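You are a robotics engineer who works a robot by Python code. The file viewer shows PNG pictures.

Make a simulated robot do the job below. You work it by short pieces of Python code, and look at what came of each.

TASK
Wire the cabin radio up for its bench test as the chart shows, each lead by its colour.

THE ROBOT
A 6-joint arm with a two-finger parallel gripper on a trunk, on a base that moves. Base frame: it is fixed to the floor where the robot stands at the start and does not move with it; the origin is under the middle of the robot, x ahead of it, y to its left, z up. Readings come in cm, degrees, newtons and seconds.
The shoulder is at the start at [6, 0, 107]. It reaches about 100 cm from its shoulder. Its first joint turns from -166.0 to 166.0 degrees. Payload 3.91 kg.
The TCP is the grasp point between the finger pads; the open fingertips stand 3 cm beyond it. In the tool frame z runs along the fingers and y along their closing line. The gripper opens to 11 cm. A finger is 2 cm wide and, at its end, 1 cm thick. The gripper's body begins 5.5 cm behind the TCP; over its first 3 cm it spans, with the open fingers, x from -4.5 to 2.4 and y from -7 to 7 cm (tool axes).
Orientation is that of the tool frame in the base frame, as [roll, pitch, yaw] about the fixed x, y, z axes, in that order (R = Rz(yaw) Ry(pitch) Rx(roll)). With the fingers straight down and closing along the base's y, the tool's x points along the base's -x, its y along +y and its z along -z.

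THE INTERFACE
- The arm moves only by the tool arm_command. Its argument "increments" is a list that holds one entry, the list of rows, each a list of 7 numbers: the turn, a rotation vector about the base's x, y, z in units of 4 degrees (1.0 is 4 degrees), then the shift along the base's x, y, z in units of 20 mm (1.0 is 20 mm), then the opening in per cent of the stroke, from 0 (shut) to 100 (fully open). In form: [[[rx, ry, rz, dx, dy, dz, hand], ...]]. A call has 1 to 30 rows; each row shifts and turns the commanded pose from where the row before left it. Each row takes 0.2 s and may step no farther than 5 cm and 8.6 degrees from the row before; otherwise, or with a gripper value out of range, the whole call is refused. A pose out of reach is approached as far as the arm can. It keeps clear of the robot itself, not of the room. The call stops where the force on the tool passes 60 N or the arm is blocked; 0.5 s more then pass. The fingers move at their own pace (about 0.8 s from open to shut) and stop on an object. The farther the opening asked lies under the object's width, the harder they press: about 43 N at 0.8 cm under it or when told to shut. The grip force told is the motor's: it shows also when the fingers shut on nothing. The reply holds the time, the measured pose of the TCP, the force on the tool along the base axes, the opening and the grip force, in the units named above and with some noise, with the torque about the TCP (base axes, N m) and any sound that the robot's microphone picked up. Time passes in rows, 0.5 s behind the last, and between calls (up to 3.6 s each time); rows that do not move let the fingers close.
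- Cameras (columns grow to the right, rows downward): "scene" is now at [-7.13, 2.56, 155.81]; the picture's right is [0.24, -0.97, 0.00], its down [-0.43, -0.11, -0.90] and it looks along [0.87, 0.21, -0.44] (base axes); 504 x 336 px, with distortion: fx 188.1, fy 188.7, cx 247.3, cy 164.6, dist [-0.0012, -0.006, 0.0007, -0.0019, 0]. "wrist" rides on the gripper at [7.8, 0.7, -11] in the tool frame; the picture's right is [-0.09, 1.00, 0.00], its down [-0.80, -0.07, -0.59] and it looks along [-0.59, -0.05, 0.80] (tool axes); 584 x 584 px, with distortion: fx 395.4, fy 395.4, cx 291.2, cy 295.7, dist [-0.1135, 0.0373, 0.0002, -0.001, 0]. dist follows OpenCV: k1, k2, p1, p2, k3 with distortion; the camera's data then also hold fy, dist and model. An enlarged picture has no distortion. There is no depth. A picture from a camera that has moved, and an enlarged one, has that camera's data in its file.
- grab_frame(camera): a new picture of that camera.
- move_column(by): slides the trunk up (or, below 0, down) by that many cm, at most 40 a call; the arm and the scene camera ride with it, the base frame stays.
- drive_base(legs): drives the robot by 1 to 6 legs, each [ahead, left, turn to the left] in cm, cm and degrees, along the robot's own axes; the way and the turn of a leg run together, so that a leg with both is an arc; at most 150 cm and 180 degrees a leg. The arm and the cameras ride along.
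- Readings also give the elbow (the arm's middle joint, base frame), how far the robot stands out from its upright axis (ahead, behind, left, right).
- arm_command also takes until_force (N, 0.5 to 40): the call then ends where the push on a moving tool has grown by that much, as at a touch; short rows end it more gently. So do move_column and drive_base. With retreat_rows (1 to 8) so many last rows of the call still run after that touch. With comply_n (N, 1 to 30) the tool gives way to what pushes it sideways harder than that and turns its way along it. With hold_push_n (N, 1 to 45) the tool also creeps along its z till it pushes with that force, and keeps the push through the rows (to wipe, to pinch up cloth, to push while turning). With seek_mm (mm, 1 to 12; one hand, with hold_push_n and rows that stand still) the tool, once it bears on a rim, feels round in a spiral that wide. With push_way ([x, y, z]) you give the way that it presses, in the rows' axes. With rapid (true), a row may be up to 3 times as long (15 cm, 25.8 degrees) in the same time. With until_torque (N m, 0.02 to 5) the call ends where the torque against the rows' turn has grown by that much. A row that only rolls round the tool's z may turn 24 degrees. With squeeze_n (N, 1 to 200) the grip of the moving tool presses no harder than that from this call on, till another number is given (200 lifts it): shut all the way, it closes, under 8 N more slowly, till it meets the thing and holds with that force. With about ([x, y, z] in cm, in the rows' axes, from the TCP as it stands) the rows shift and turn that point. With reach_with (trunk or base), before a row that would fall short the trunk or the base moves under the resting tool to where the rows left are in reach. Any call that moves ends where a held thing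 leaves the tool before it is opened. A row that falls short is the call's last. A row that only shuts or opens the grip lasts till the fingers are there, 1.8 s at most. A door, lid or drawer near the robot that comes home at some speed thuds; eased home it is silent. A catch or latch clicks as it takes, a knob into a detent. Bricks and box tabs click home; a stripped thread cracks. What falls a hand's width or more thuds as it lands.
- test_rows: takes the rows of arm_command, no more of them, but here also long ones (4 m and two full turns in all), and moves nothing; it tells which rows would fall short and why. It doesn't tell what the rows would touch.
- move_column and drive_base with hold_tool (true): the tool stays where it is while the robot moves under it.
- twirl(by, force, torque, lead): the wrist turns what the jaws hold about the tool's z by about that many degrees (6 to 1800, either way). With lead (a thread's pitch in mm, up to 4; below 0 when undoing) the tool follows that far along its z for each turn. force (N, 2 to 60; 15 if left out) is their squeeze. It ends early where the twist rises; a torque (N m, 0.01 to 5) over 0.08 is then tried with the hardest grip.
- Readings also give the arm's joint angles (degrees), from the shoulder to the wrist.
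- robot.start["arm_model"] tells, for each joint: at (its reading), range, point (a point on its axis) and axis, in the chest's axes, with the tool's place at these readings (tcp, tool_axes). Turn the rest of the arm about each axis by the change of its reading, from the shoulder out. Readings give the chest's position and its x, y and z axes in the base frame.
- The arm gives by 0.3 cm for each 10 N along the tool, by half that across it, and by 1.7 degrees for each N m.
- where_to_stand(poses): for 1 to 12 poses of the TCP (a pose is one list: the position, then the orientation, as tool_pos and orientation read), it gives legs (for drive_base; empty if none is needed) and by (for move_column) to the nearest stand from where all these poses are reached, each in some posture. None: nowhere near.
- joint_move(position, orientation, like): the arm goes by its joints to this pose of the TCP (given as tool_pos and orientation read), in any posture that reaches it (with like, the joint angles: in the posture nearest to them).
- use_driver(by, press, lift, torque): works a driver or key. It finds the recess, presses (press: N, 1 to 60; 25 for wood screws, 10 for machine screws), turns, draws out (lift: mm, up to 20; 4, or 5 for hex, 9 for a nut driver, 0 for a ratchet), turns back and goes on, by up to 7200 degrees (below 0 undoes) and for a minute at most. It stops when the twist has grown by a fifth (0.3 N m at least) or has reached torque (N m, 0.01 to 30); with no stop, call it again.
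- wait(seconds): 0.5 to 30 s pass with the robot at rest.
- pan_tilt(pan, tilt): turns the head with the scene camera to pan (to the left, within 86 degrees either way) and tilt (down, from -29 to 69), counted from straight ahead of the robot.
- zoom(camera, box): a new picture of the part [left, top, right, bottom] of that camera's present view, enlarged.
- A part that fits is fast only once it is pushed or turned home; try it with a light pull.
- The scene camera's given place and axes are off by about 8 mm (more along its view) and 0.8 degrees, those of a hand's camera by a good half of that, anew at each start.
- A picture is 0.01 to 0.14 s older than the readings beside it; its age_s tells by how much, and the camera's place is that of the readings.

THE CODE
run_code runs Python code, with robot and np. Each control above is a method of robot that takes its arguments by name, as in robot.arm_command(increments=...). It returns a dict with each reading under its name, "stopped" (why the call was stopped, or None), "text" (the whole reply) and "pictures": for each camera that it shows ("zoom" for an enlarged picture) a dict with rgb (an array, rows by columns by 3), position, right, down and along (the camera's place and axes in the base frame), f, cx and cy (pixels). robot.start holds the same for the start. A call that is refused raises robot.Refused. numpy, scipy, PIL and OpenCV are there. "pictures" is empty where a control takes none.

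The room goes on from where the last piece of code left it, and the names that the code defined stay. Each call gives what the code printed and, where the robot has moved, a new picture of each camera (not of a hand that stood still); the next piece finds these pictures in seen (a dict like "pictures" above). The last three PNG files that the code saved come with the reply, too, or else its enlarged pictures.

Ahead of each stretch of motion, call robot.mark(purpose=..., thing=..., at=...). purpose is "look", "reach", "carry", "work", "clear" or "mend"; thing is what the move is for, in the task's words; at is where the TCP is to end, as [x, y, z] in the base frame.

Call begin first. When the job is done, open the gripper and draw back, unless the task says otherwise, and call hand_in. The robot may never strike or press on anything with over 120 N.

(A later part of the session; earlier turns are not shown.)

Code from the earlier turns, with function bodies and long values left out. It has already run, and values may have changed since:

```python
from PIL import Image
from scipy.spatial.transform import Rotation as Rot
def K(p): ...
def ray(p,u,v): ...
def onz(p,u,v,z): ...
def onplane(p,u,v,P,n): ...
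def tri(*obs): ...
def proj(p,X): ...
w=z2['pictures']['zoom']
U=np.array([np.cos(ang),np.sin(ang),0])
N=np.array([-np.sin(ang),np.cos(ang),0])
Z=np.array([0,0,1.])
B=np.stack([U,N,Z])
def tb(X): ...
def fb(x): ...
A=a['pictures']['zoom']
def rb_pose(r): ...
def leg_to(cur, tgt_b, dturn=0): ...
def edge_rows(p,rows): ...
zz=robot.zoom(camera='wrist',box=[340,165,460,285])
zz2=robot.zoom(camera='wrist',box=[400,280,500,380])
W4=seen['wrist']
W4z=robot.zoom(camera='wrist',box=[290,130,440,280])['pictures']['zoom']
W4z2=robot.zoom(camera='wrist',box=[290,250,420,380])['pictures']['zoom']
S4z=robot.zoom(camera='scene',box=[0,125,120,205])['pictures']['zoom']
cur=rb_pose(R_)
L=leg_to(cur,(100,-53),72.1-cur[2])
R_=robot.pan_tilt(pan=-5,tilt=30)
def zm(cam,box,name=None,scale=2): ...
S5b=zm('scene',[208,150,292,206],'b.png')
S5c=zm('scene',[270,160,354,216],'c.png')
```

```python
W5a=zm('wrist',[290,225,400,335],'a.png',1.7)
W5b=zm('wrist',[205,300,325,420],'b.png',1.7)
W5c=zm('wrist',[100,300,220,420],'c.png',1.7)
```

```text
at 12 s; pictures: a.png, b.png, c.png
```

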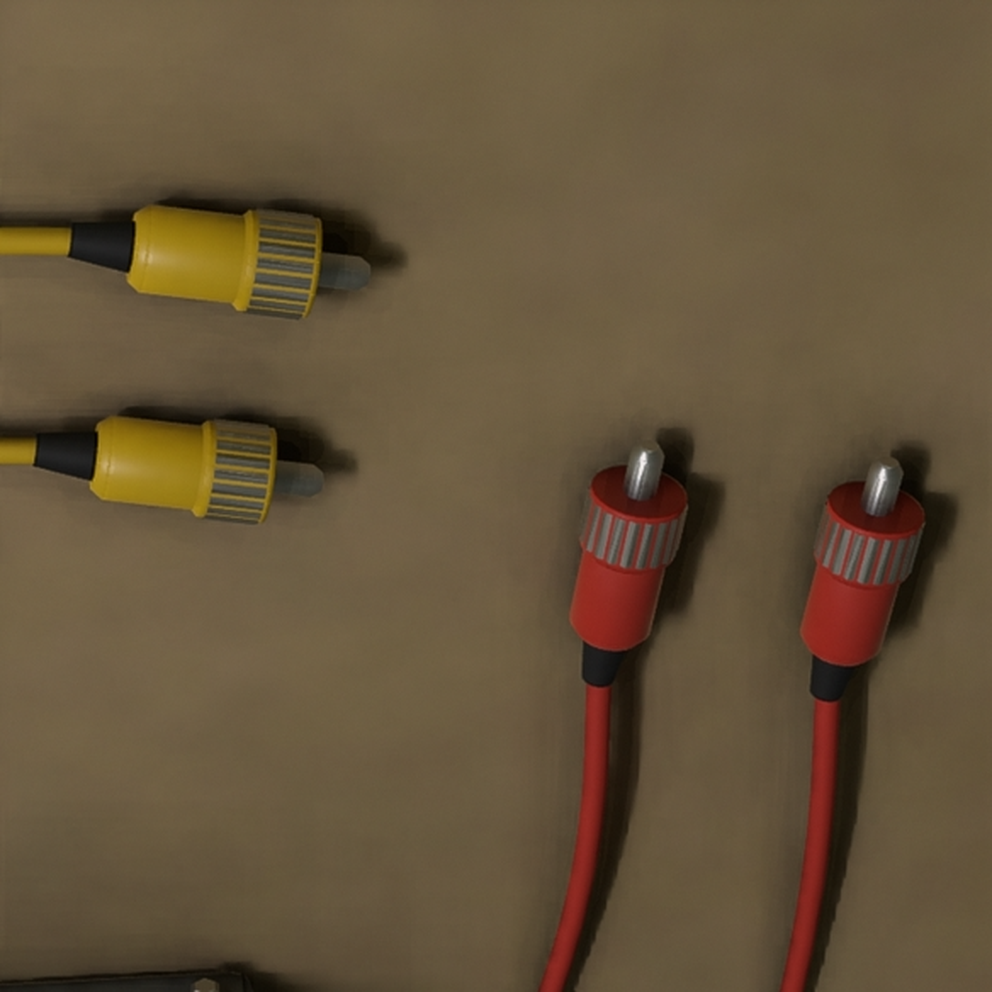

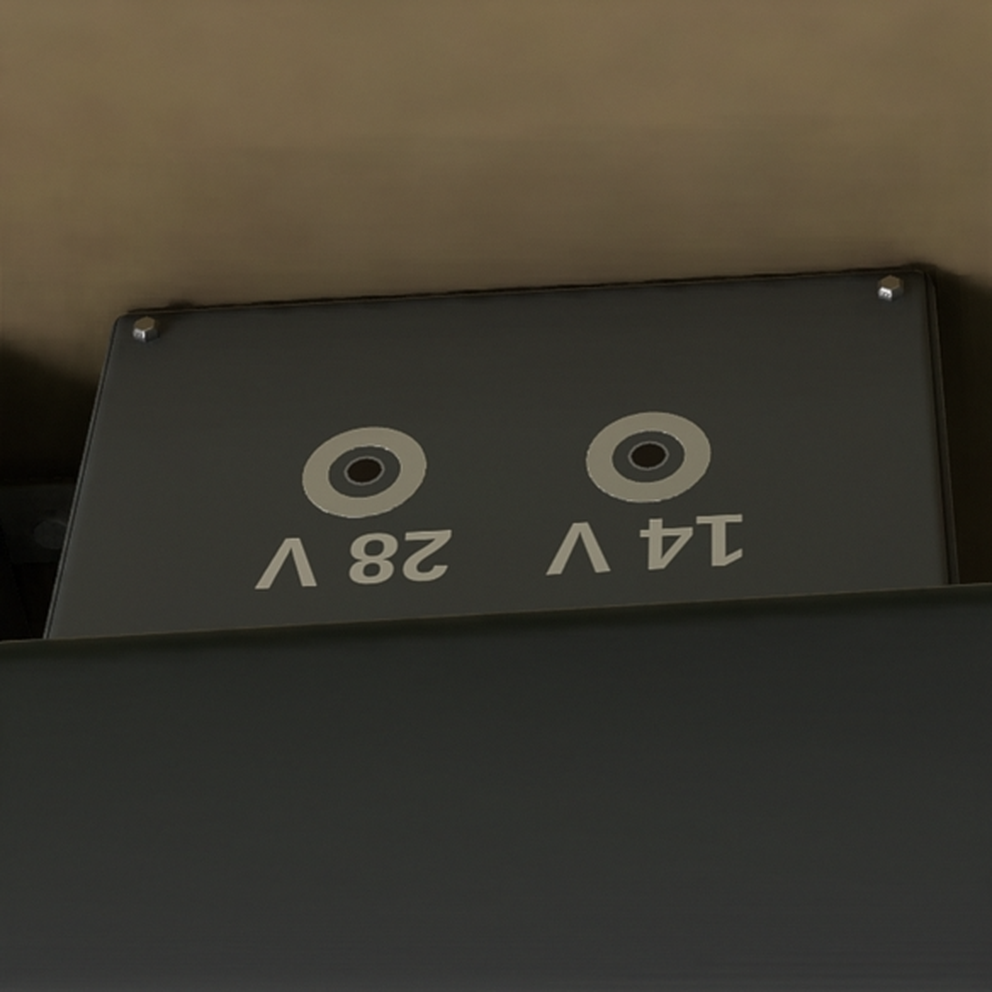

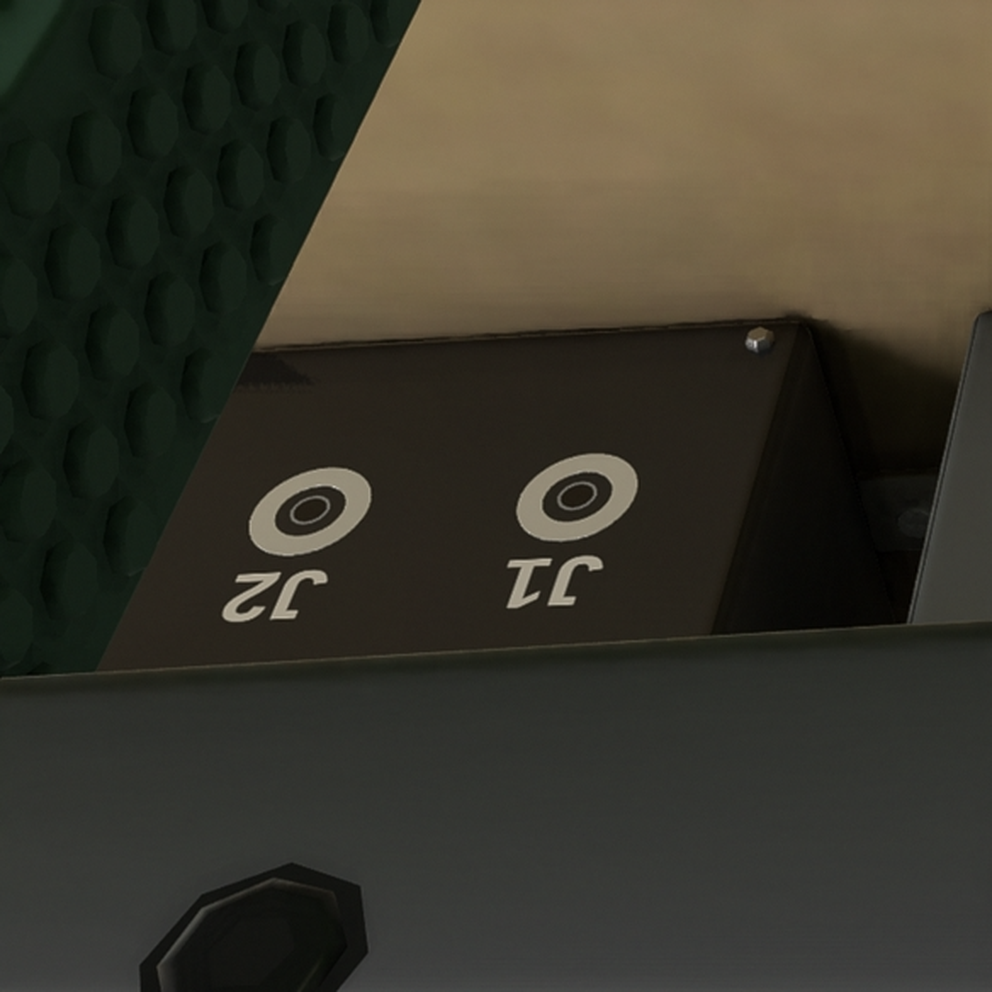

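```python
from scipy.optimize import least_squares
OBS=[]  # (pic, camtype, viewid, name, u, v, sigma_px)
def add(p,cam,vid,sc,sig=1.5,**pts):
    for k,(u,v) in pts.items():
        OBS.append((p,cam,vid,k,(u+0.5)/sc-0.5,(v+0.5)/sc-0.5,sig))
add(zz['pictures']['zoom'],'w',3,1,2,ro_t=(402,124),ri_t=(322,249),yn_t=(147,360),yf_t=(259,411),ro_b=(554,189),yn_b=(61,487),yf_b=(171,535))
add(zz2['pictures']['zoom'],'w',3,1,V14=(290,242),V28=(197,386),sLR=(84,400))
add(W4z,'w',4,1,2,yn_t=(141,203),yf_t=(201,296),ri_t=(317,178),ro_t=(425,99),yn_b=(20,280),yf_b=(84,366),ri_b=(386,287),ro_b=(492,217))
add(W4z2,'w',4,1,V14=(317,234),V28=(191,330),sLL=(410,67),sLR=(80,327))
add(W5a,'w',5,1.7,2,yn_t=(372,272),yf_t=(325,480),ri_t=(648,440),ro_t=(886,456),yn_b=(71,241),yf_b=(35,450),ri_b=(597,684),ro_b=(826,699))
add(W5b,'w',5,1.7,V14=(648,456),V28=(364,471),sLL=(891,288),sLR=(145,328))
add(W5c,'w',5,1.7,J1=(576,496),J2=(310,510))
add(W4,'w',4,1,1,J1=(274,368.5))
add(w,'w',1,1,2,ri_t=(79,263),ro_t=(79,223),yn_t=(41,296),yf_t=(92,311))
add(S5b,'s',5,2,1,J2=(181,501),J3=(303,496),J4=(424,491),CREW=(695,481),COM=(813,476),iUL=(608,381),iUR=(922,369),iLL=(599,559),iLR=(897,546))
add(S5c,'s',5,2,1,COM=(76,357),IN=(381,345),OUT=(495,341),mUL=(301,229),mUR=(627,217),mLL=(269,423),mLR=(578,410),bf_t=(191,514),bf_b=(335,495),bn_t=(229,580),bn_b=(377,560))
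add(S4z,'s',4,1,1,CREW=(91,262),COM=(130,223),IN=(217,137),OUT=(245,109),bf_t=(243,219),bn_t=(286,212),bf_b=(270,180),bn_b=(310,174),iUR=(118,157),iLR=(187,222),iLL=(93,321),iUL=(7,256),mUL=(147,118),mUR=(231,42),mLL=(216,190),mLR=(288,112))
add(A,'s',2,1,1.5,V14=(176,226),V28=(173,202),yf_t=(266,238),yn_t=(290,232),ri_t=(271,255),ro_t=(271,273),bf_t=(211,86),bn_t=(230,81))
SOCK=['V14','V28','J1','J2','J3','J4','CREW','COM','IN','OUT']
def corr(p,c,vp=None):
    M=np.stack([p['right'],p['down'],p['along']],1)
    q=dict(p);M2=M@Rot.from_rotvec(np.radians(c[3:6])).as_matrix()
    pos=np.array(p['position'])+M@c[:3]
    if vp is not None:
        pos=pos+vp[:3];M2=Rot.from_rotvec(np.radians(vp[3:6])).as_matrix()@M2
    q['position']=pos;q['right'],q['down'],q['along']=M2.T
    return q
def BA(extra=None,vs=None,verbose=True):
    names=sorted({o[3] for o in OBS});vids=sorted({(o[1],o[2]) for o in OBS})
    X0=[]
    for nme in names:
        ob=[(o[0],o[4],o[5]) for o in OBS if o[3]==nme]
        if len({(o[1],o[2]) for o in OBS if o[3]==nme})>1: X0.append(tri(*ob)[0])
        else: X0.append(onz(*ob[0],91.5 if nme in SOCK else 87))
    x0=np.concatenate([np.zeros(12),[0,22,91.5],np.zeros(6*len(vids)),np.ravel(X0)])
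    def un(x):
        return x[:6],x[6:12],x[12:15],dict(zip(vids,x[15:15+6*len(vids)].reshape(-1,6))),dict(zip(names,x[15+6*len(vids):].reshape(-1,3)))
    def f(x):
        cw,cs,pl,vp,P=un(x);res=[cw/np.array([.3,.3,.4,.35,.35,.35]),cs/np.array([.6,.6,.9,.6,.6,.6])]
        for k,v in vp.items():
            res.append(v/(np.array([.15,.15,.08,.1,.1,.2]) if k[1]<5 else np.array([.04,.04,.04,.08,.08,.08])))
        cache={}
        for p,cam,vid,nme,u,v,sg in OBS:
            if id(p) not in cache: cache[id(p)]=corr(p,cw if cam=='w' else cs,vp[(cam,vid)])
            res.append((proj(cache[id(p)],P[nme])-[u,v])/sg)
        for nme in SOCK:
            b_=tb(P[nme]);res.append([(b_[1]-pl[1]-pl[0]*(b_[0]-100))/.03,(b_[2]-pl[2])/.05])
        if extra: res.append(extra(cw,cs,pl,P))
        return np.concatenate(res)
    so=least_squares(f,x0,loss='soft_l1',f_scale=2)
    cw,cs,pl,vp,P=un(so.x)
    if verbose:
        print('cost',so.cost,'n',len(so.fun));print('cw',cw,'cs',cs,'plane',pl[0].round(4),pl[1:])
        for k in names: print(k,tb(P[k]))
    return cw,cs,pl,vp,P
cw,cs,pl,vp,P=BA()
print(vp)
```

```text
cost 18.170902500199368 n 244
cw [ 0.08 -0.09  0.01 -0.09  0.24 -0.03] cs [-0.17 -0.37 -0.14 -0.48  0.77 -0.5 ] plane -0.008 [20.63 91.65]
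COM [124.43  20.43  91.66]
CREW [118.92  20.48  91.65]
IN [138.91  20.32  91.66]
J1 [90.   20.71 91.65]
J2 [95.47 20.67 91.65]
J3 [100.96  20.62  91.65]
J4 [106.44  20.58  91.65]
OUT [144.41  20.27  91.65]
V14 [71.52 20.86 91.65]
V28 [77.   20.82 91.66]
bf_b [135.97  15.74  86.72]
bf_t [128.81  14.54  87.11]
bn_b [136.38  11.29  86.87]
bn_t [129.31  10.16  87.21]
iLL [114.64  20.42  87.37]
iLR [128.89  20.49  87.16]
iUL [114.57  20.27  97.59]
iUR [128.92  20.63  97.3 ]
mLL [134.22  20.5   87.16]
mLR [149.47  20.43  87.16]
mUL [134.03  20.24  98.54]
mUR [149.37  20.44  98.45]
ri_b [59.61 14.18 87.44]
ri_t [58.81  9.54 87.05]
ro_b [55.61 15.02 87.16]
ro_t [54.85 10.16 87.05]
sLL [66.67 20.82 87.38]
sLR [81.88 20.7  87.39]
yf_b [68.87  8.69 87.32]
yf_t [64.16  9.81 87.09]
yn_b [68.    4.77 87.35]
yn_t [63.31  5.91 87.07]
{('s', 2): array([ 0.05, -0.04,  0.  , -0.02, -0.01, -0.03]), ('s', 4): array([-0.01,  0.03,  0.  ,  0.02,  0.02,  0.01]), ('s', 5): array([ 0.  , -0.  , -0.  , -0.01, -0.01, -0.  ]), ('w', 1): array([ 0.01,  0.05, -0.  ,  0.02, -0.  ,  0.08]), ('w', 3): array([-0.05, -0.03,  0.01, -0.01,  0.  , -0.1 ]), ('w', 4): array([ 0.01, -0.02, -0.04, -0.01,  0.03, -0.01]), ('w', 5): array([-0.  ,  0.  ,  0.01,  0.03, -0.01,  0.01])}
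at 12 s; pictures: none, as the robot has not moved
```

```python
Fa=zm('wrist',[0,215,180,395],'a.png',1.7)
Fb=zm('wrist',[404,195,584,375],'b.png',1.7)
Fc=zm('scene',[0,80,150,205],'c.png',2)
def Rm(o): return Rot.from_euler('xyz',o,degrees=True).as_matrix()
def intool(p,R):
    # camera in tool frame
    Rt=Rm(R['orientation']);t=np.array(R['tool_pos']);q=dict(p)
    q['position']=Rt.T@(p['position']-t)
    for k in ('right','down','along'): q[k]=Rt.T@p[k]
    return q
q=intool(Fa,R_)
np.set_printoptions(precision=3)
print({k:v for k,v in q.items() if k!='rgb'})
print(R_['tool_pos'],R_['orientation'])
```

```text
{'position': array([  7.874,   0.762, -10.82 ]), 'right': array([-0.088,  0.996,  0.002]), 'down': array([-0.801, -0.069, -0.594]), 'along': array([-0.592, -0.054,  0.804]), 'f': 1173.1, 'cx': 916.6, 'cy': 262.5, 'age_s': 0.084}
[59.57, -35.28, 124.8] [-180.0, 0.0, -107.7]
at 12 s; pictures: a.png, b.png, c.png
```

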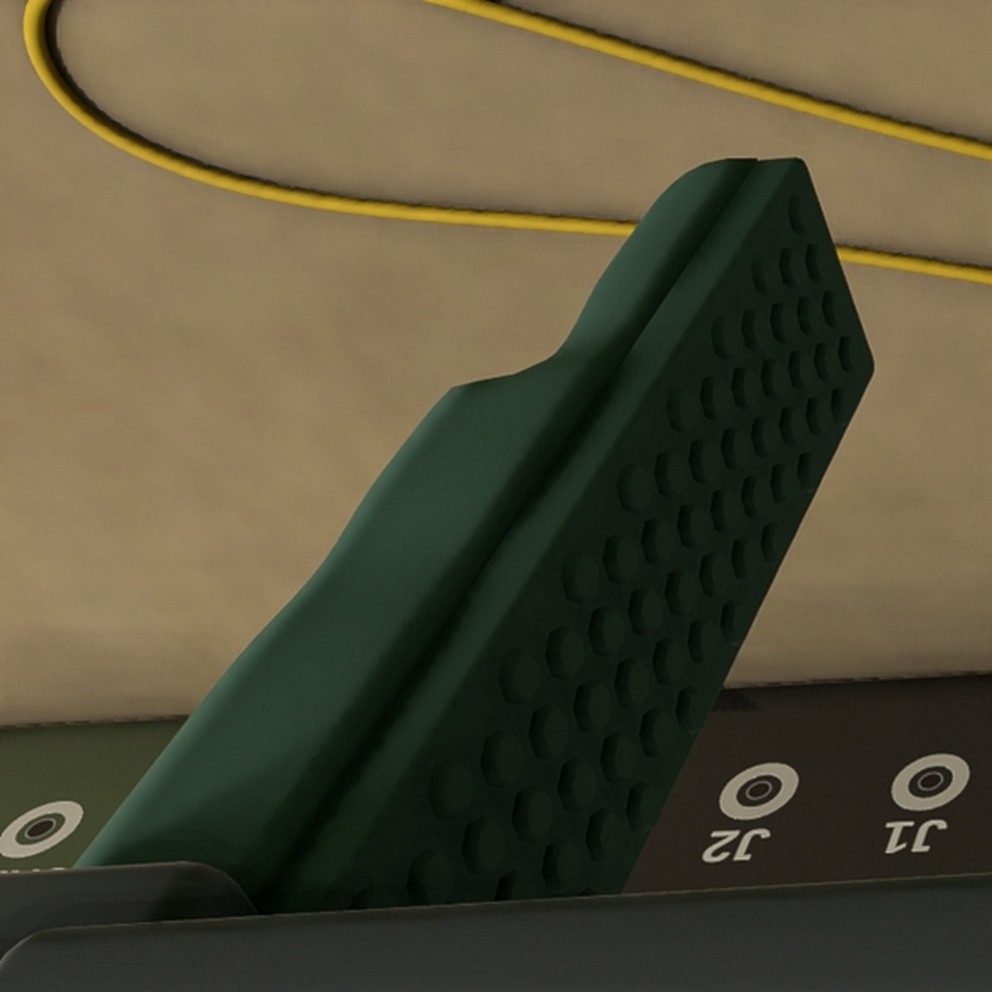

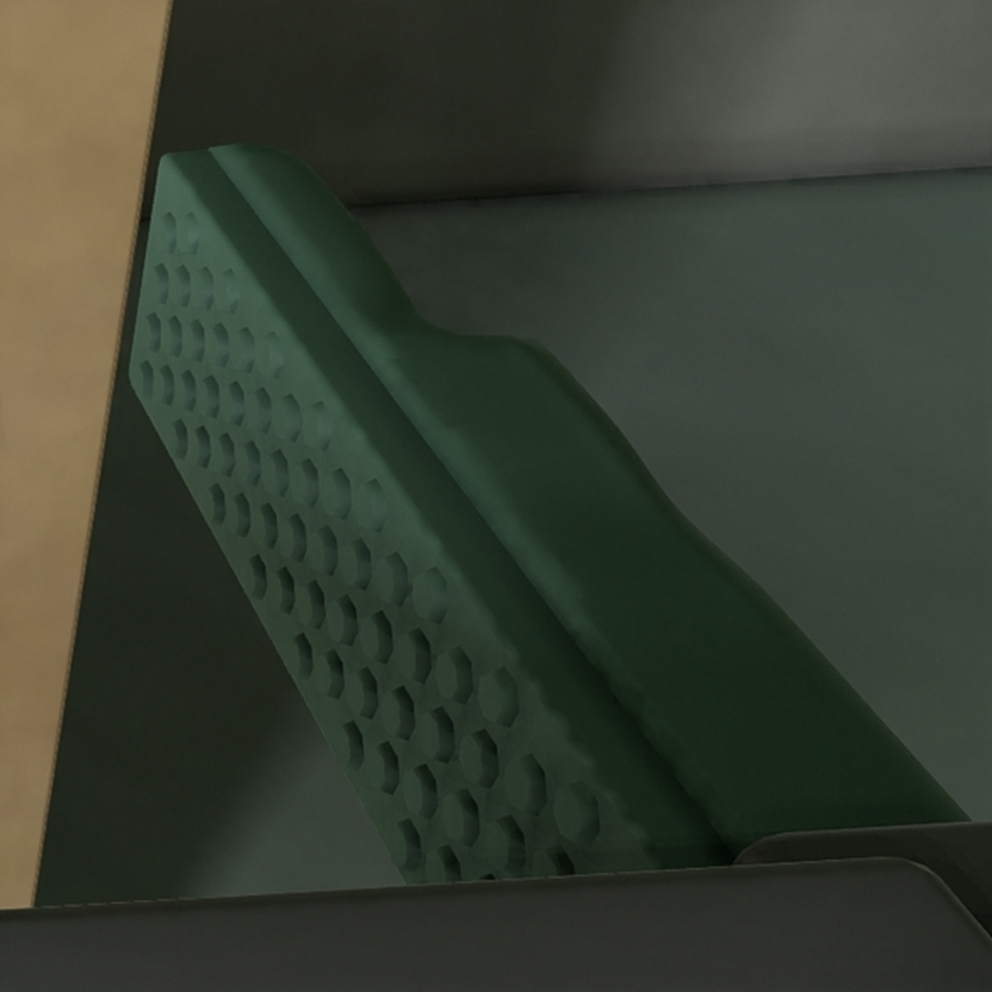

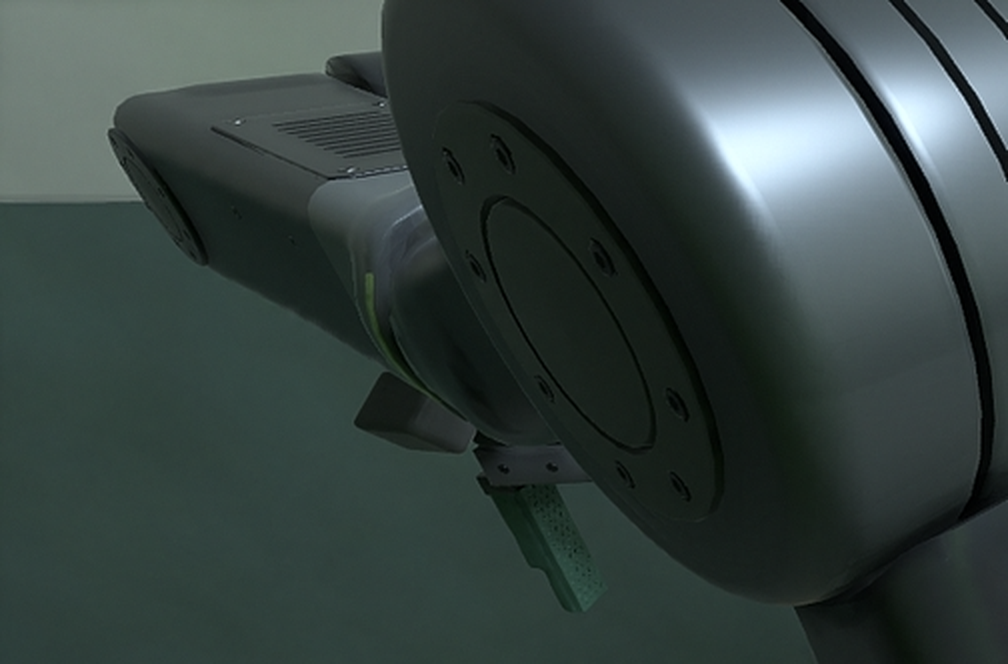

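```python
qa=intool(corr(Fa,cw),R_);qb=intool(corr(Fb,cw),R_)
def px(u,v,sc): return (u+.5)/sc-.5,(v+.5)/sc-.5
for uv in [(803,158),(876,370),(622,893)]: print('L',onplane(qa,*px(*uv,1.7),[0,-5.5,0],[0,1,0]))
for uv in [(160,155),(128,380),(410,883)]: print('R',onplane(qb,*px(*uv,1.7),[0,5.5,0],[0,1,0]))
for uv in [(803,158),(757,158),(705,165),(555,355),(452,388),(75,868)]: print('Lside',onplane(qa,*px(*uv,1.7),[1,0,0],[1,0,0]))
for uv in [(160,155),(210,147),(290,155),(420,315),(540,342),(970,820)]: print('Rside',onplane(qb,*px(*uv,1.7),[1,0,0],[1,0,0]))
print('rail',onplane(qa,*px(10,950,1.7),[0,0,-5.5],[0,0,1]),onplane(qb,*px(950,880,1.7),[0,0,-5.5],[0,0,1]))
qc=intool(corr(Fc,cs),R_)
for uv in [(356,424),(385,373),(408,447),(465,451)]:
    print('cam',[onplane(qc,*px(*uv,2),[x,0,0],[1,0,0]) for x in (7.5,9,10.5)])
print(proj(qc,[[7.8,.7,-11],[1,5.5,3],[-1,5.5,3],[2.4,5.5,-5.5]])*2)
```

```text
L [ 1.16  -5.5    2.769]
L [-0.79 -5.5   2.75]
L [-0.79  -5.5   -2.777]
R [1.436 5.5   2.201]
R [-0.429  5.5    2.185]
R [-0.339  5.5   -3.184]
Lside [ 1.    -5.65   3.089]
Lside [ 1.    -6.038  3.151]
Lside [ 1.    -6.438  3.1  ]
Lside [ 1.    -6.546  0.452]
Lside [ 1.    -7.118  0.132]
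Lside [ 1.    -7.137 -4.037]
Rside [1.    5.812 3.07 ]
Rside [1.    6.206 3.139]
Rside [1.    6.723 2.904]
Rside [1.    6.727 0.498]
Rside [1.    7.301 0.07 ]
Rside [ 1.     7.327 -4.228]
rail [ 2.064 -5.915 -5.5  ] [ 2.033  6.107 -5.5  ]
cam [array([  7.5  ,   4.613, -11.903]), array([  9.   ,   3.093, -12.672]), array([ 10.5  ,   1.572, -13.44 ])]
cam [array([  7.5  ,   2.577, -14.024]), array([  9.   ,   1.139, -14.706]), array([ 10.5  ,  -0.298, -15.388])]
cam [array([  7.5  ,   3.265, -10.824]), array([  9.   ,   1.799, -11.636]), array([ 10.5  ,   0.333, -12.449])]
cam [array([  7.5  ,   1.306, -10.565]), array([  9.   ,  -0.08 , -11.388]), array([ 10.5  ,  -1.466, -12.21 ])]
[[470.355 444.341]
 [593.715 615.52 ]
 [617.003 591.342]
 [499.901 492.431]]
at 12 s; pictures: none, as the robot has not moved
```

```python
np.set_printoptions(precision=2)
from scipy.spatial.transform import Slerp
from scipy.interpolate import CubicSpline, PchipInterpolator
TILT=12.
def Rtool(psi,th=TILT,roll=0.):
    ps,t=np.radians(psi),np.radians(th)
    f=np.array([np.cos(ps),np.sin(ps),0]);z_=f*np.sin(t)-Z*np.cos(t);x_=-f*np.cos(t)-Z*np.sin(t)
    M=np.stack([x_,np.cross(z_,x_),z_],1)
    M=Rot.from_rotvec(f*np.radians(roll)).as_matrix()@M
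    return B.T@M      # base frame
def eul(M): return Rot.from_matrix(M).as_euler('xyz',degrees=True)
def cur_pose(): return np.array(R_['tool_pos'],float),Rm(R_['orientation'])
def mkrows(wps,step=4.0,dstep=7.0,start=None,hand0=None,nmin=2):
    """wps: list of (pos_base,R_base,hand%). smooth eased path through them"""
    p0,R0=start if start is not None else cur_pose()
    Ps=[p0]+[np.array(w_[0],float) for w_ in wps];Rs=Rot.from_matrix([R0]+[w_[1] for w_ in wps])
    Hs=[HAND if hand0 is None else hand0]+[w_[2] for w_ in wps]
    seg=[max(np.linalg.norm(Ps[i+1]-Ps[i])/step,np.degrees((Rs[i+1]*Rs[i].inv()).magnitude())/dstep,1e-3) for i in range(len(wps))]
    T=np.concatenate([[0],np.cumsum(seg)])
    cs_=PchipInterpolator(T,np.array([tb(p) for p in Ps]));sl=Slerp(T,Rs)
    n=max(nmin,int(np.ceil(T[-1]))+2)
    while True:
        v=np.minimum(1,np.minimum(np.arange(1,n+1),np.arange(n,0,-1))/2.6);t=np.concatenate([[0],np.cumsum(v)]);t=np.clip(t/t[-1]*T[-1],0,T[-1])
        pp=np.array([fb(x) for x in cs_(t)]);rr=sl(t);hh=np.interp(t,T,Hs)
        dp=np.diff(pp,axis=0);dr=np.degrees((rr[1:]*rr[:-1].inv()).as_rotvec())
        if np.linalg.norm(dp,axis=1).max()<4.9 and np.linalg.norm(dr,axis=1).max()<8.4: break
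        n+=1
    return [[*map(float,dr[i]/4),*map(float,dp[i]/2),float(hh[i+1])] for i in range(n)]
HAND=100.
def show(R):
    M=B@Rm(R['orientation']);f=-M[:,0]
    print('t',R['clock'],'tcp_b',tb(R['tool_pos']),'psi %.1f tilt %.1f roll %.1f'%(np.degrees(np.arctan2(-M[0,1],M[1,1]))%360,np.degrees(np.arcsin(-M[2,0])),np.degrees(np.arcsin(M[2,1]))),
      'F_b',tb(R['contact_force']),'T_b',tb(R['ft_torque']),'gap',R['finger_gap'],'grip',R['grip_force'],'stop',R['stopped'],'\n  joints',R['joint angles'])
    known=('clock','tool_pos','orientation','contact_force','ft_torque','finger_gap','grip_force','joint angles','elbow','trunk','robot x','stands','chest','head')
    for l in R['text'].split('\n'):
        if not l.startswith(known): print('  >>',l)
def run(rows,**kw):
    global R_,HAND
    for i in range(0,len(rows),30):
        R_=robot.arm_command(increments=[rows[i:i+30]],**kw)
        HAND=rows[i:i+30][-1][6]
        if R_['stopped']: break
    show(R_);return R_
def test(rows):
    t=robot.test_rows(increments=[rows[:30]]);print(len(rows),t['text'])
ZT=86.15;GZ=2.38
def grasp_pose(tip_b,boot_b,back=1.45,roll=0.,up=0.):
    d=np.array(tip_b,float)-boot_b;d[2]=0;d/=np.linalg.norm(d);psi=np.degrees(np.arctan2(d[1],d[0]))%360
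    G=np.array(boot_b,float)+d*back;G[2]=ZT+0.85+up
    R=Rtool(psi,TILT,roll);return fb(G)-R@[0,0,GZ],R,psi
pg,Rg,psi=grasp_pose(tb(P['bn_t']),tb(P['bn_b']));print(tb(pg),psi)
poses=[[*pg,*eul(Rg)]]
for k in ('J4','COM','IN','J1','J2','V14'):
    R=Rtool(89.6);poses.append([*(P[k]-2.45*N-R@[0,0,GZ]),*eul(R)])
print(robot.where_to_stand(poses=[list(map(float,p)) for p in poses])['text'])
rows=mkrows([(pg+[0,0,9]-2*N+2*U,Rg,34)]);test(rows)
```

```text
[135.44  11.14  89.33] 189.0580787553907
legs: [[7.5, -7.5, 0.0]]
by: 0.0
22 every row is in reach
at 12 s; pictures: scene, wrist
```

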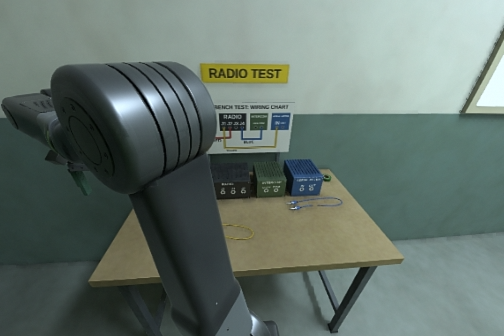

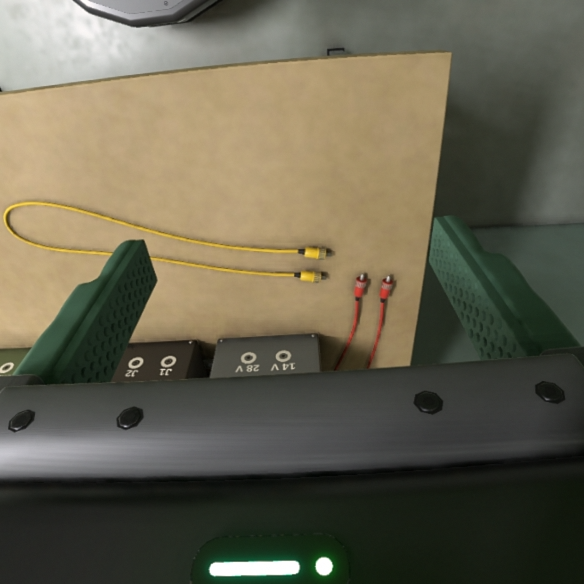

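```python
for k,p in zip(['bn','J4','COM','IN','J1','J2','V14'],poses):
    print(k,robot.where_to_stand(poses=[list(map(float,p))])['text'].replace('\n',' '))
AM=robot.start['arm_model']
def FK(q,chest=None):
    Rr=np.eye(3);t=np.zeros(3);pts=[]
    for i in range(7):
        ax=np.array(AM['axis'][i]);pt=np.array(AM['point'][i])
        pts.append(Rr@pt+t)
        if np.linalg.norm(ax)<.5: continue
        Ri=Rot.from_rotvec(ax/np.linalg.norm(ax)*np.radians(q[i]-AM['at'][i])).as_matrix()
        t=t+Rr@(pt-Ri@pt);Rr=Rr@Ri
    cp,ca=chest if chest is not None else (np.array(R_['chest position']),np.array(R_['chest axes']).T)
    return cp+ca@(Rr@AM['tcp']+t),ca@Rr@np.array(AM['tool_axes']).T,[cp+ca@p for p in pts]
def IK(p,R,q0,chest=None):
    idx=[0,1,3,4,5,6]
    def f(x):
        q=np.zeros(7);q[idx]=x;a,b_,_=FK(q,chest)
        return np.concatenate([a-p,Rot.from_matrix(b_@R.T).as_rotvec()*30])
    so=least_squares(f,np.array(q0,float)[idx]);q=np.zeros(7);q[idx]=so.x;return q,np.linalg.norm(so.fun)
print(FK(R_['joint angles'])[0],R_['tool_pos'])
for k,p in zip(['bn','J4','COM','IN','J1','J2','V14'],poses):
    q,e=IK(np.array(p[:3]),Rm(p[3:]),[0,50,0,70,0,50,-100 if k=='bn' else 0]);print(k,q,round(e,2),'wrist',tb(FK(q)[2][5]))
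```

```text
bn legs: [[7.5, -7.5, 0.0]] by: 0.0
J4 legs: [] by: 0.0
COM legs: [[0.0, -7.5, 0.0]] by: 0.0
IN legs: [[7.5, -7.5, 0.0]] by: 0.0
J1 legs: [] by: 0.0
J2 legs: [] by: 0.0
V14 legs: [[7.5, 0.0, 0.0]] by: 0.0
[ 59.64 -35.45 124.88] [59.57, -35.28, 124.8]
bn [  29.34   69.21    0.     40.04    9.61   78.39 -130.74] 0.0 wrist [139.66  11.81 109.38]
J4 [ 0.34 53.42  0.   67.28 -0.09 47.3   0.35] 0.0 wrist [106.41  13.37 114.03]
COM [ 16.83  58.15   0.    56.47   4.11  53.91 -18.28] 0.0 wrist [124.39  13.22 114.04]
IN [ 28.24  66.93   0.    37.5    6.1   65.03 -29.68] 0.0 wrist [138.88  13.1  114.03]
J1 [-15.17  54.11   0.    66.67  -4.39  47.74  18.43] 0.0 wrist [ 89.97  13.5  114.03]
J2 [-10.12  53.36   0.    67.99  -3.05  46.89  12.61] 0.0 wrist [ 95.43  13.45 114.03]
V14 [-30.5   60.68   0.    53.34  -7.46  55.89  34.78] 0.0 wrist [ 71.48  13.65 114.03]
at 12 s; pictures: scene, wrist
```

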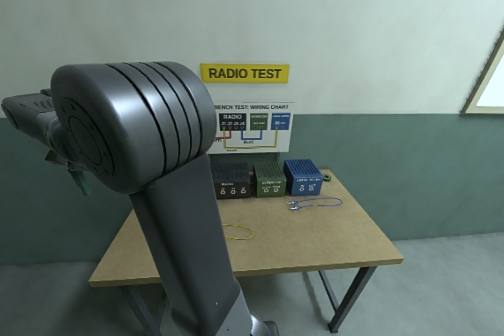

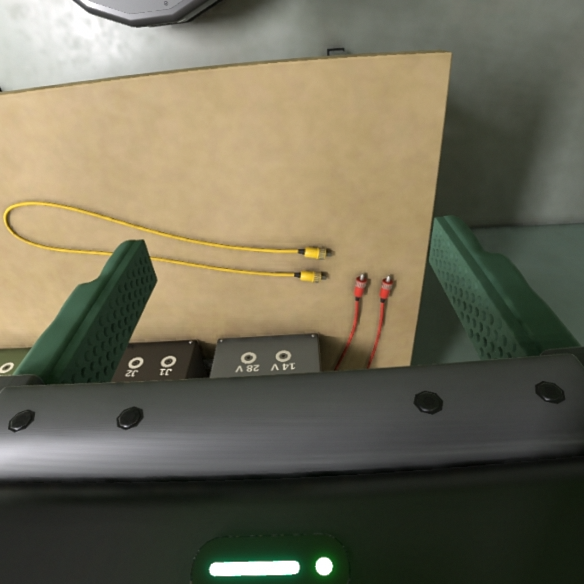

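```python
def longrow(p,R,hand=30):
    p0,R0=cur_pose();return [[*map(float,np.degrees(Rot.from_matrix(R@R0.T).as_rotvec())/4),*map(float,(np.array(p)-p0)/2),hand]]
ok=True
for k,p in zip(['bn','J4','COM','IN','J1','J2','V14'],poses):
    t=robot.test_rows(increments=[longrow(p[:3],Rm(p[3:]))])['text'];print(k,t);ok&=('every row' in t)
if ok:
    pre=pg+[0,0,7]-0.5*N+1.0*U
    mid=fb([112,-1,110]);
    rows=mkrows([(mid,Rtool(150,9),55),(pre,Rg,33)]);test(rows)
    robot.mark(purpose='reach',thing='blue lead, first plug',at=list(map(float,pg)))
    run(rows)
```

```text
bn every row is in reach
J4 every row is in reach
COM every row is in reach
IN every row is in reach
J1 every row is in reach
J2 every row is in reach
V14 every row is in reach
22 every row is in reach
t 17.5 tcp_b [136.46  10.5   96.52] psi 188.9 tilt 12.0 roll -0.0 F_b [ 0.03 -0.41  0.3 ] T_b [ 0.04 -0.06 -0.04] gap 3.62 grip 0.0 stop None 
  joints [30.3, 63.7, 0.0, 39.1, 9.2, 84.7, -130.5]
  >> joints allow a turn about the tool's z of: [300.0, -40.0]
at 18 s; pictures: scene, wrist
```

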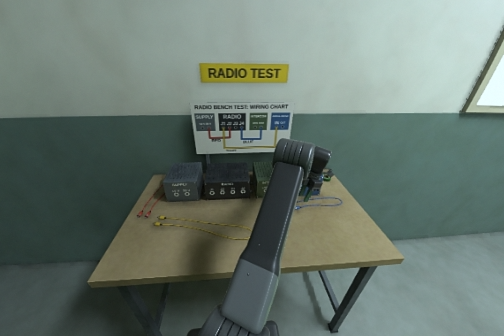

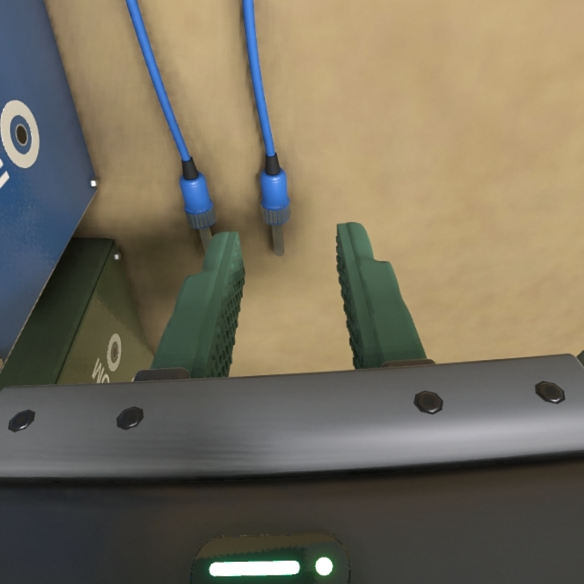

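```python
S6=seen['scene'];W6=seen['wrist'];R6=R_
S6a=zm('scene',[187,95,300,165],'a.png')
S6b=zm('scene',[160,158,256,222],'b.png')
W6a=zm('wrist',[175,140,305,270],'c.png',1.7)
```

```text
at 18 s; pictures: a.png, b.png, c.png
```

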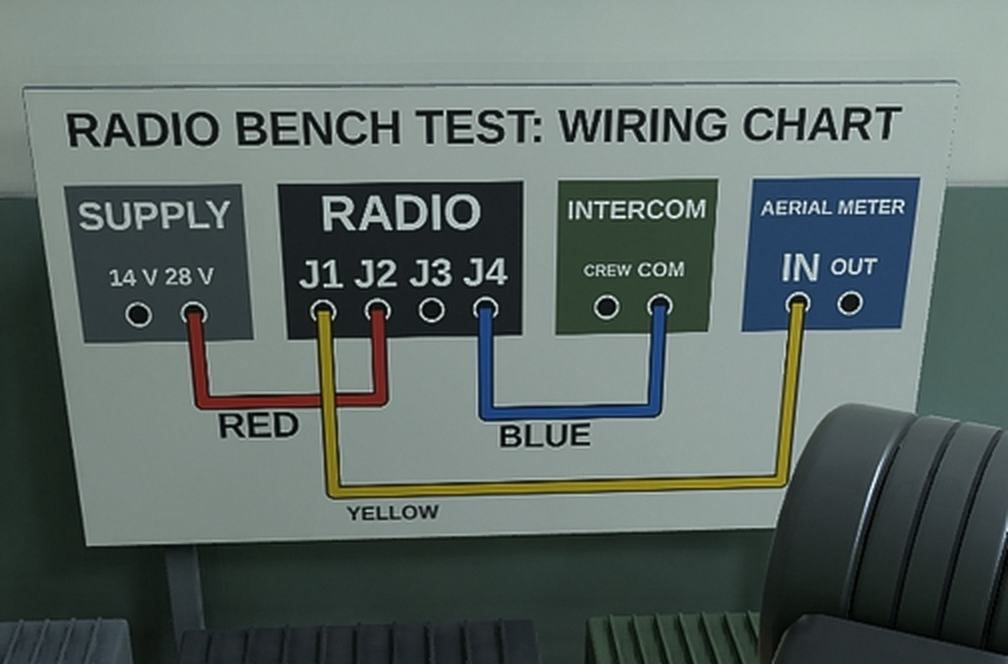

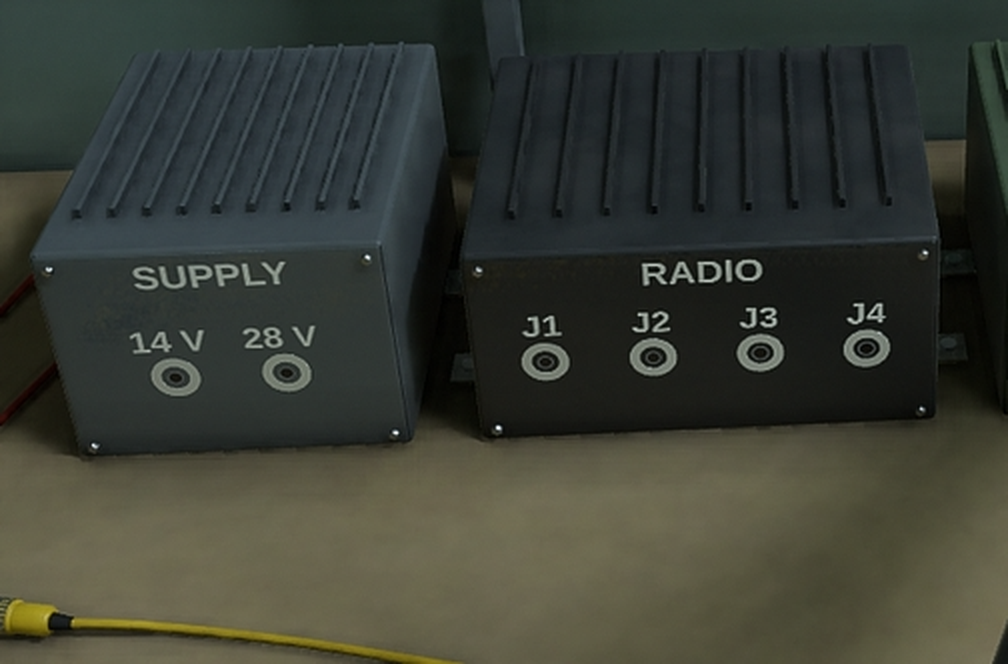

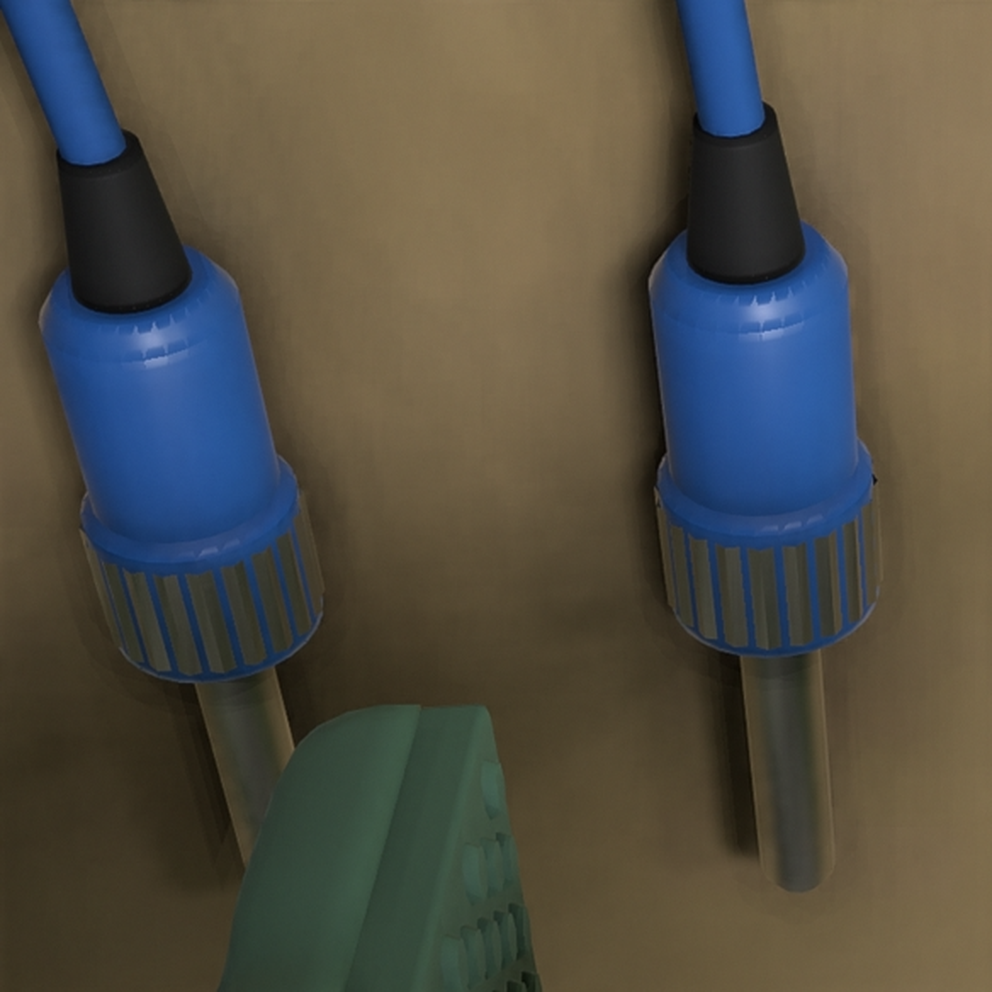

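```python
W6b=zm('wrist',[0,90,120,210],'a.png',1)
W6c=zm('wrist',[60,240,200,380],'b.png',1)
S6c=zm('scene',[130,180,214,236],'c.png')
```

```text
at 18 s; pictures: a.png, b.png, c.png
```

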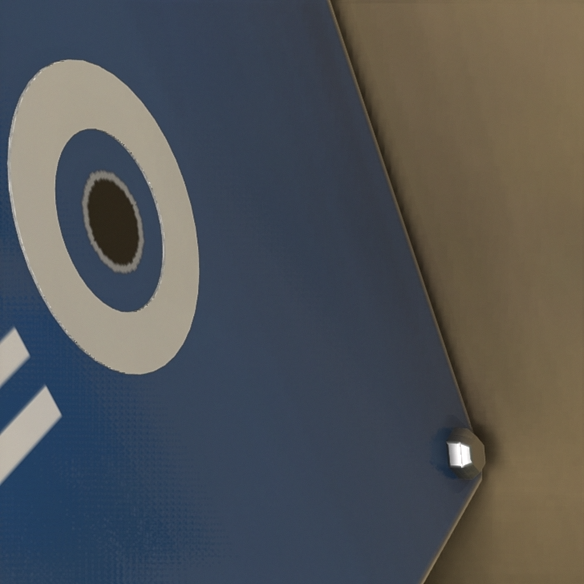

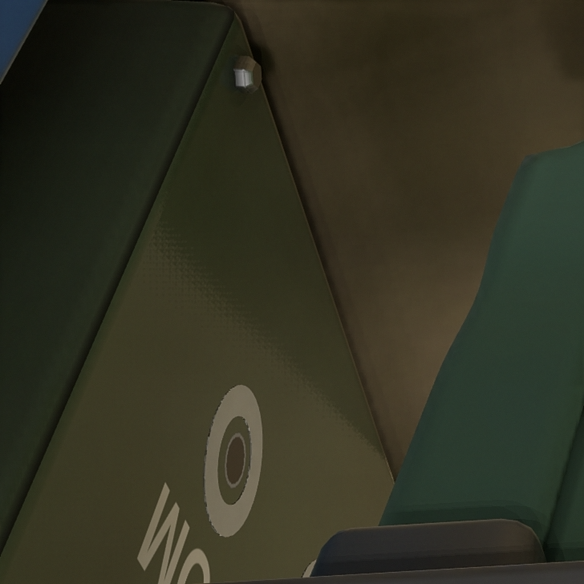

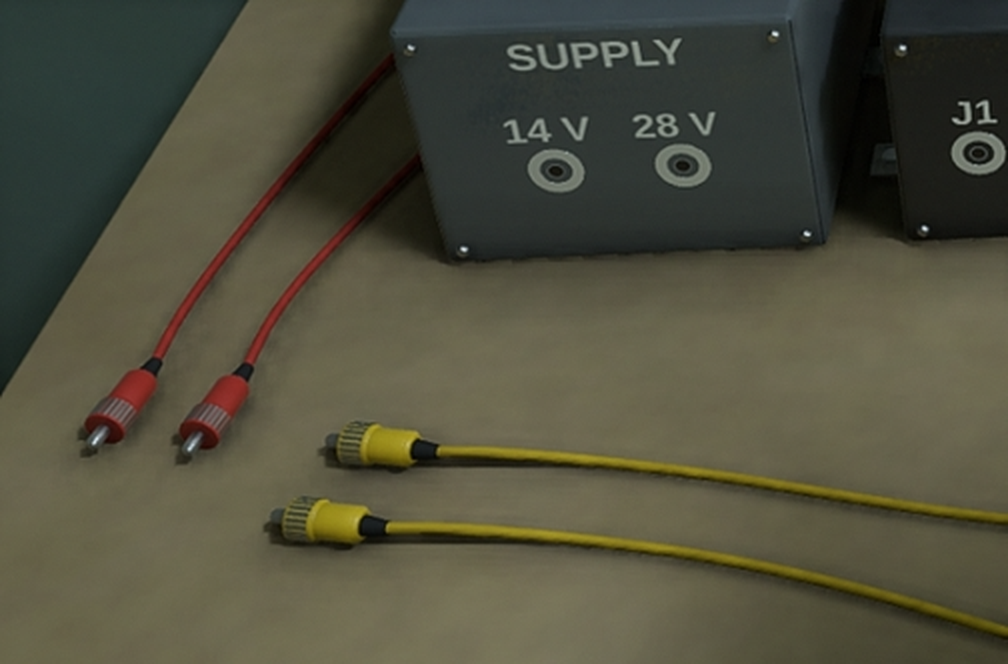

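```python
add(S6b,'s',6,2,0.8,V14=(175,377),V28=(287,372),J1=(545,361),J2=(653,357),J3=(760,353),J4=(866,348),sLL=(94,447),sLR=(394,434))
add(S6c,'s',6,2,1.2,V14=(555,171),V28=(682,165),J1=(978,153),ro_t=(88,448),ro_b=(157,360),ri_t=(184,454),ri_b=(248,365),yf_t=(324,441),yf_b=(438,452),yn_t=(269,517),yn_b=(387,528))
add(W6a,'w',6,1.7,2.5,bn_b=(729,118),bn_t=(799,884),bf_b=(92,146))
add(W6b,'w',6,1,2,IN=(113,221),mLL=(466,454))
add(W6c,'w',6,1,2,COM=(235,461),iLR=(247,75))
cw,cs,pl,vp,P=BA()
print(vp[('w',6)],vp[('s',6)])
q=corr(W6a,cw,vp[('w',6)])
for nm,(l,r_) in dict(collar=((660,540),(882,535)),body=((656,350),(852,345)),pin=((750,760),(828,755))).items():
    a_=onz(q,*px(*l,1.7),87.0);b_=onz(q,*px(*r_,1.7),87.0);print(nm,np.linalg.norm(a_-b_),tb((a_+b_)/2))
for nm,uv,h in [('body rear',(745,262),0),('collar rear top',(768,545),.85),('collar front top',(780,655),.85),('tip',(799,892),0)]:
    print(nm,tb(onz(q,*px(*uv,1.7),87+h)))
```

```text
cost 22.692994346549618 n 308
cw [ 0.08 -0.08  0.07 -0.01  0.31 -0.11] cs [-0.02 -0.27 -0.11 -0.44  0.72 -0.54] plane -0.0057 [20.85 91.42]
COM [124.57  20.71  91.42]
CREW [119.05  20.74  91.42]
IN [139.16  20.63  91.41]
J1 [90.02 20.9  91.42]
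J2 [95.52 20.87 91.42]
J3 [101.01  20.84  91.42]
J4 [106.51  20.81  91.42]
OUT [144.64  20.59  91.42]
V14 [71.49 21.01 91.42]
V28 [77.   20.98 91.42]
bf_b [135.84  15.52  86.92]
bf_t [128.93  14.71  86.94]
bn_b [136.34  11.23  86.94]
bn_t [129.48  10.38  86.99]
iLL [114.72  20.59  87.19]
iLR [128.95  20.6   87.09]
iUL [114.66  20.46  97.43]
iUR [129.02  20.8   97.16]
mLL [134.28  20.57  87.1 ]
mLR [149.57  20.56  87.07]
mUL [134.14  20.4   98.41]
mUR [149.47  20.58  98.37]
ri_b [59.55 14.38 87.05]
ri_t [58.75  9.59 86.89]
ro_b [55.55 15.14 86.89]
ro_t [54.78 10.2  86.89]
sLL [66.64 21.02 87.06]
sLR [81.89 20.87 87.13]
yf_b [68.87  8.81 87.03]
yf_t [64.11  9.88 86.91]
yn_b [68.01  4.88 87.07]
yn_t [63.26  5.96 86.9 ]
[-0.   -0.    0.   -0.01 -0.    0.01] [ 0.    0.   -0.   -0.   -0.   -0.01]
collar 1.680704316608876 [133.01  10.79  87.  ]
body 1.4021249467348804 [134.63  10.99  87.  ]
pin 0.635606651332812 [130.87  10.54  87.  ]
body rear [135.31  11.08  87.  ]
collar rear top [133.55  10.83  87.85]
collar front top [132.57  10.69  87.85]
tip [129.4   10.38  87.  ]
at 18 s; pictures: none, as the robot has not moved
```

```python
ZT=86.1
pg,Rg,psi=grasp_pose(tb(P['bn_t']),tb(P['bn_b']),back=1.5);print(tb(pg),psi)
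robot.mark(purpose='reach',thing='blue lead, first plug',at=list(map(float,pg)))
run(mkrows([(pg+[0,0,3],Rg,28),(pg+[0,0,.35],Rg,28)],step=2.5))
def srow(d_b,hand=None): return [0,0,0,*map(float,fb(d_b)/2),HAND if hand is None else hand]
run([srow([0,0,-.08])]*10+[srow([0,0,.06])],until_force=3,retreat_rows=1)
p_,R0=cur_pose();print('lowest corner',tb(p_+R0@[1,0,3]))
Wg=zm('wrist',[220,190,360,330],'a.png',1.5)
```

```text
[135.35  11.11  89.28] 187.0443531992266
t 19.0 tcp_b [135.25  11.01  89.63] psi 187.5 tilt 12.1 roll 0.1 F_b [0.41 0.03 0.4 ] T_b [-0.02 -0.01  0.03] gap 3.09 grip 0.0 stop None 
  joints [29.3, 68.2, 0.0, 41.4, 9.8, 77.8, -129.3]
  >> joints allow a turn about the tool's z of: [300.0, -40.0]
t 21.6 tcp_b [135.45  11.05  89.19] psi 187.5 tilt 12.0 roll 0.1 F_b [0.35 0.22 1.1 ] T_b [ 0.01  0.   -0.01] gap 3.09 grip 0.1 stop None 
  joints [29.4, 68.7, 0.0, 41.1, 9.8, 77.6, -129.4]
  >> joints allow a turn about the tool's z of: [300.0, -40.0]
  >> a touch in row 9; it went on from row 11
lowest corner [135.8   11.09  86.05]
at 22 s; pictures: scene, wrist, a.png
```

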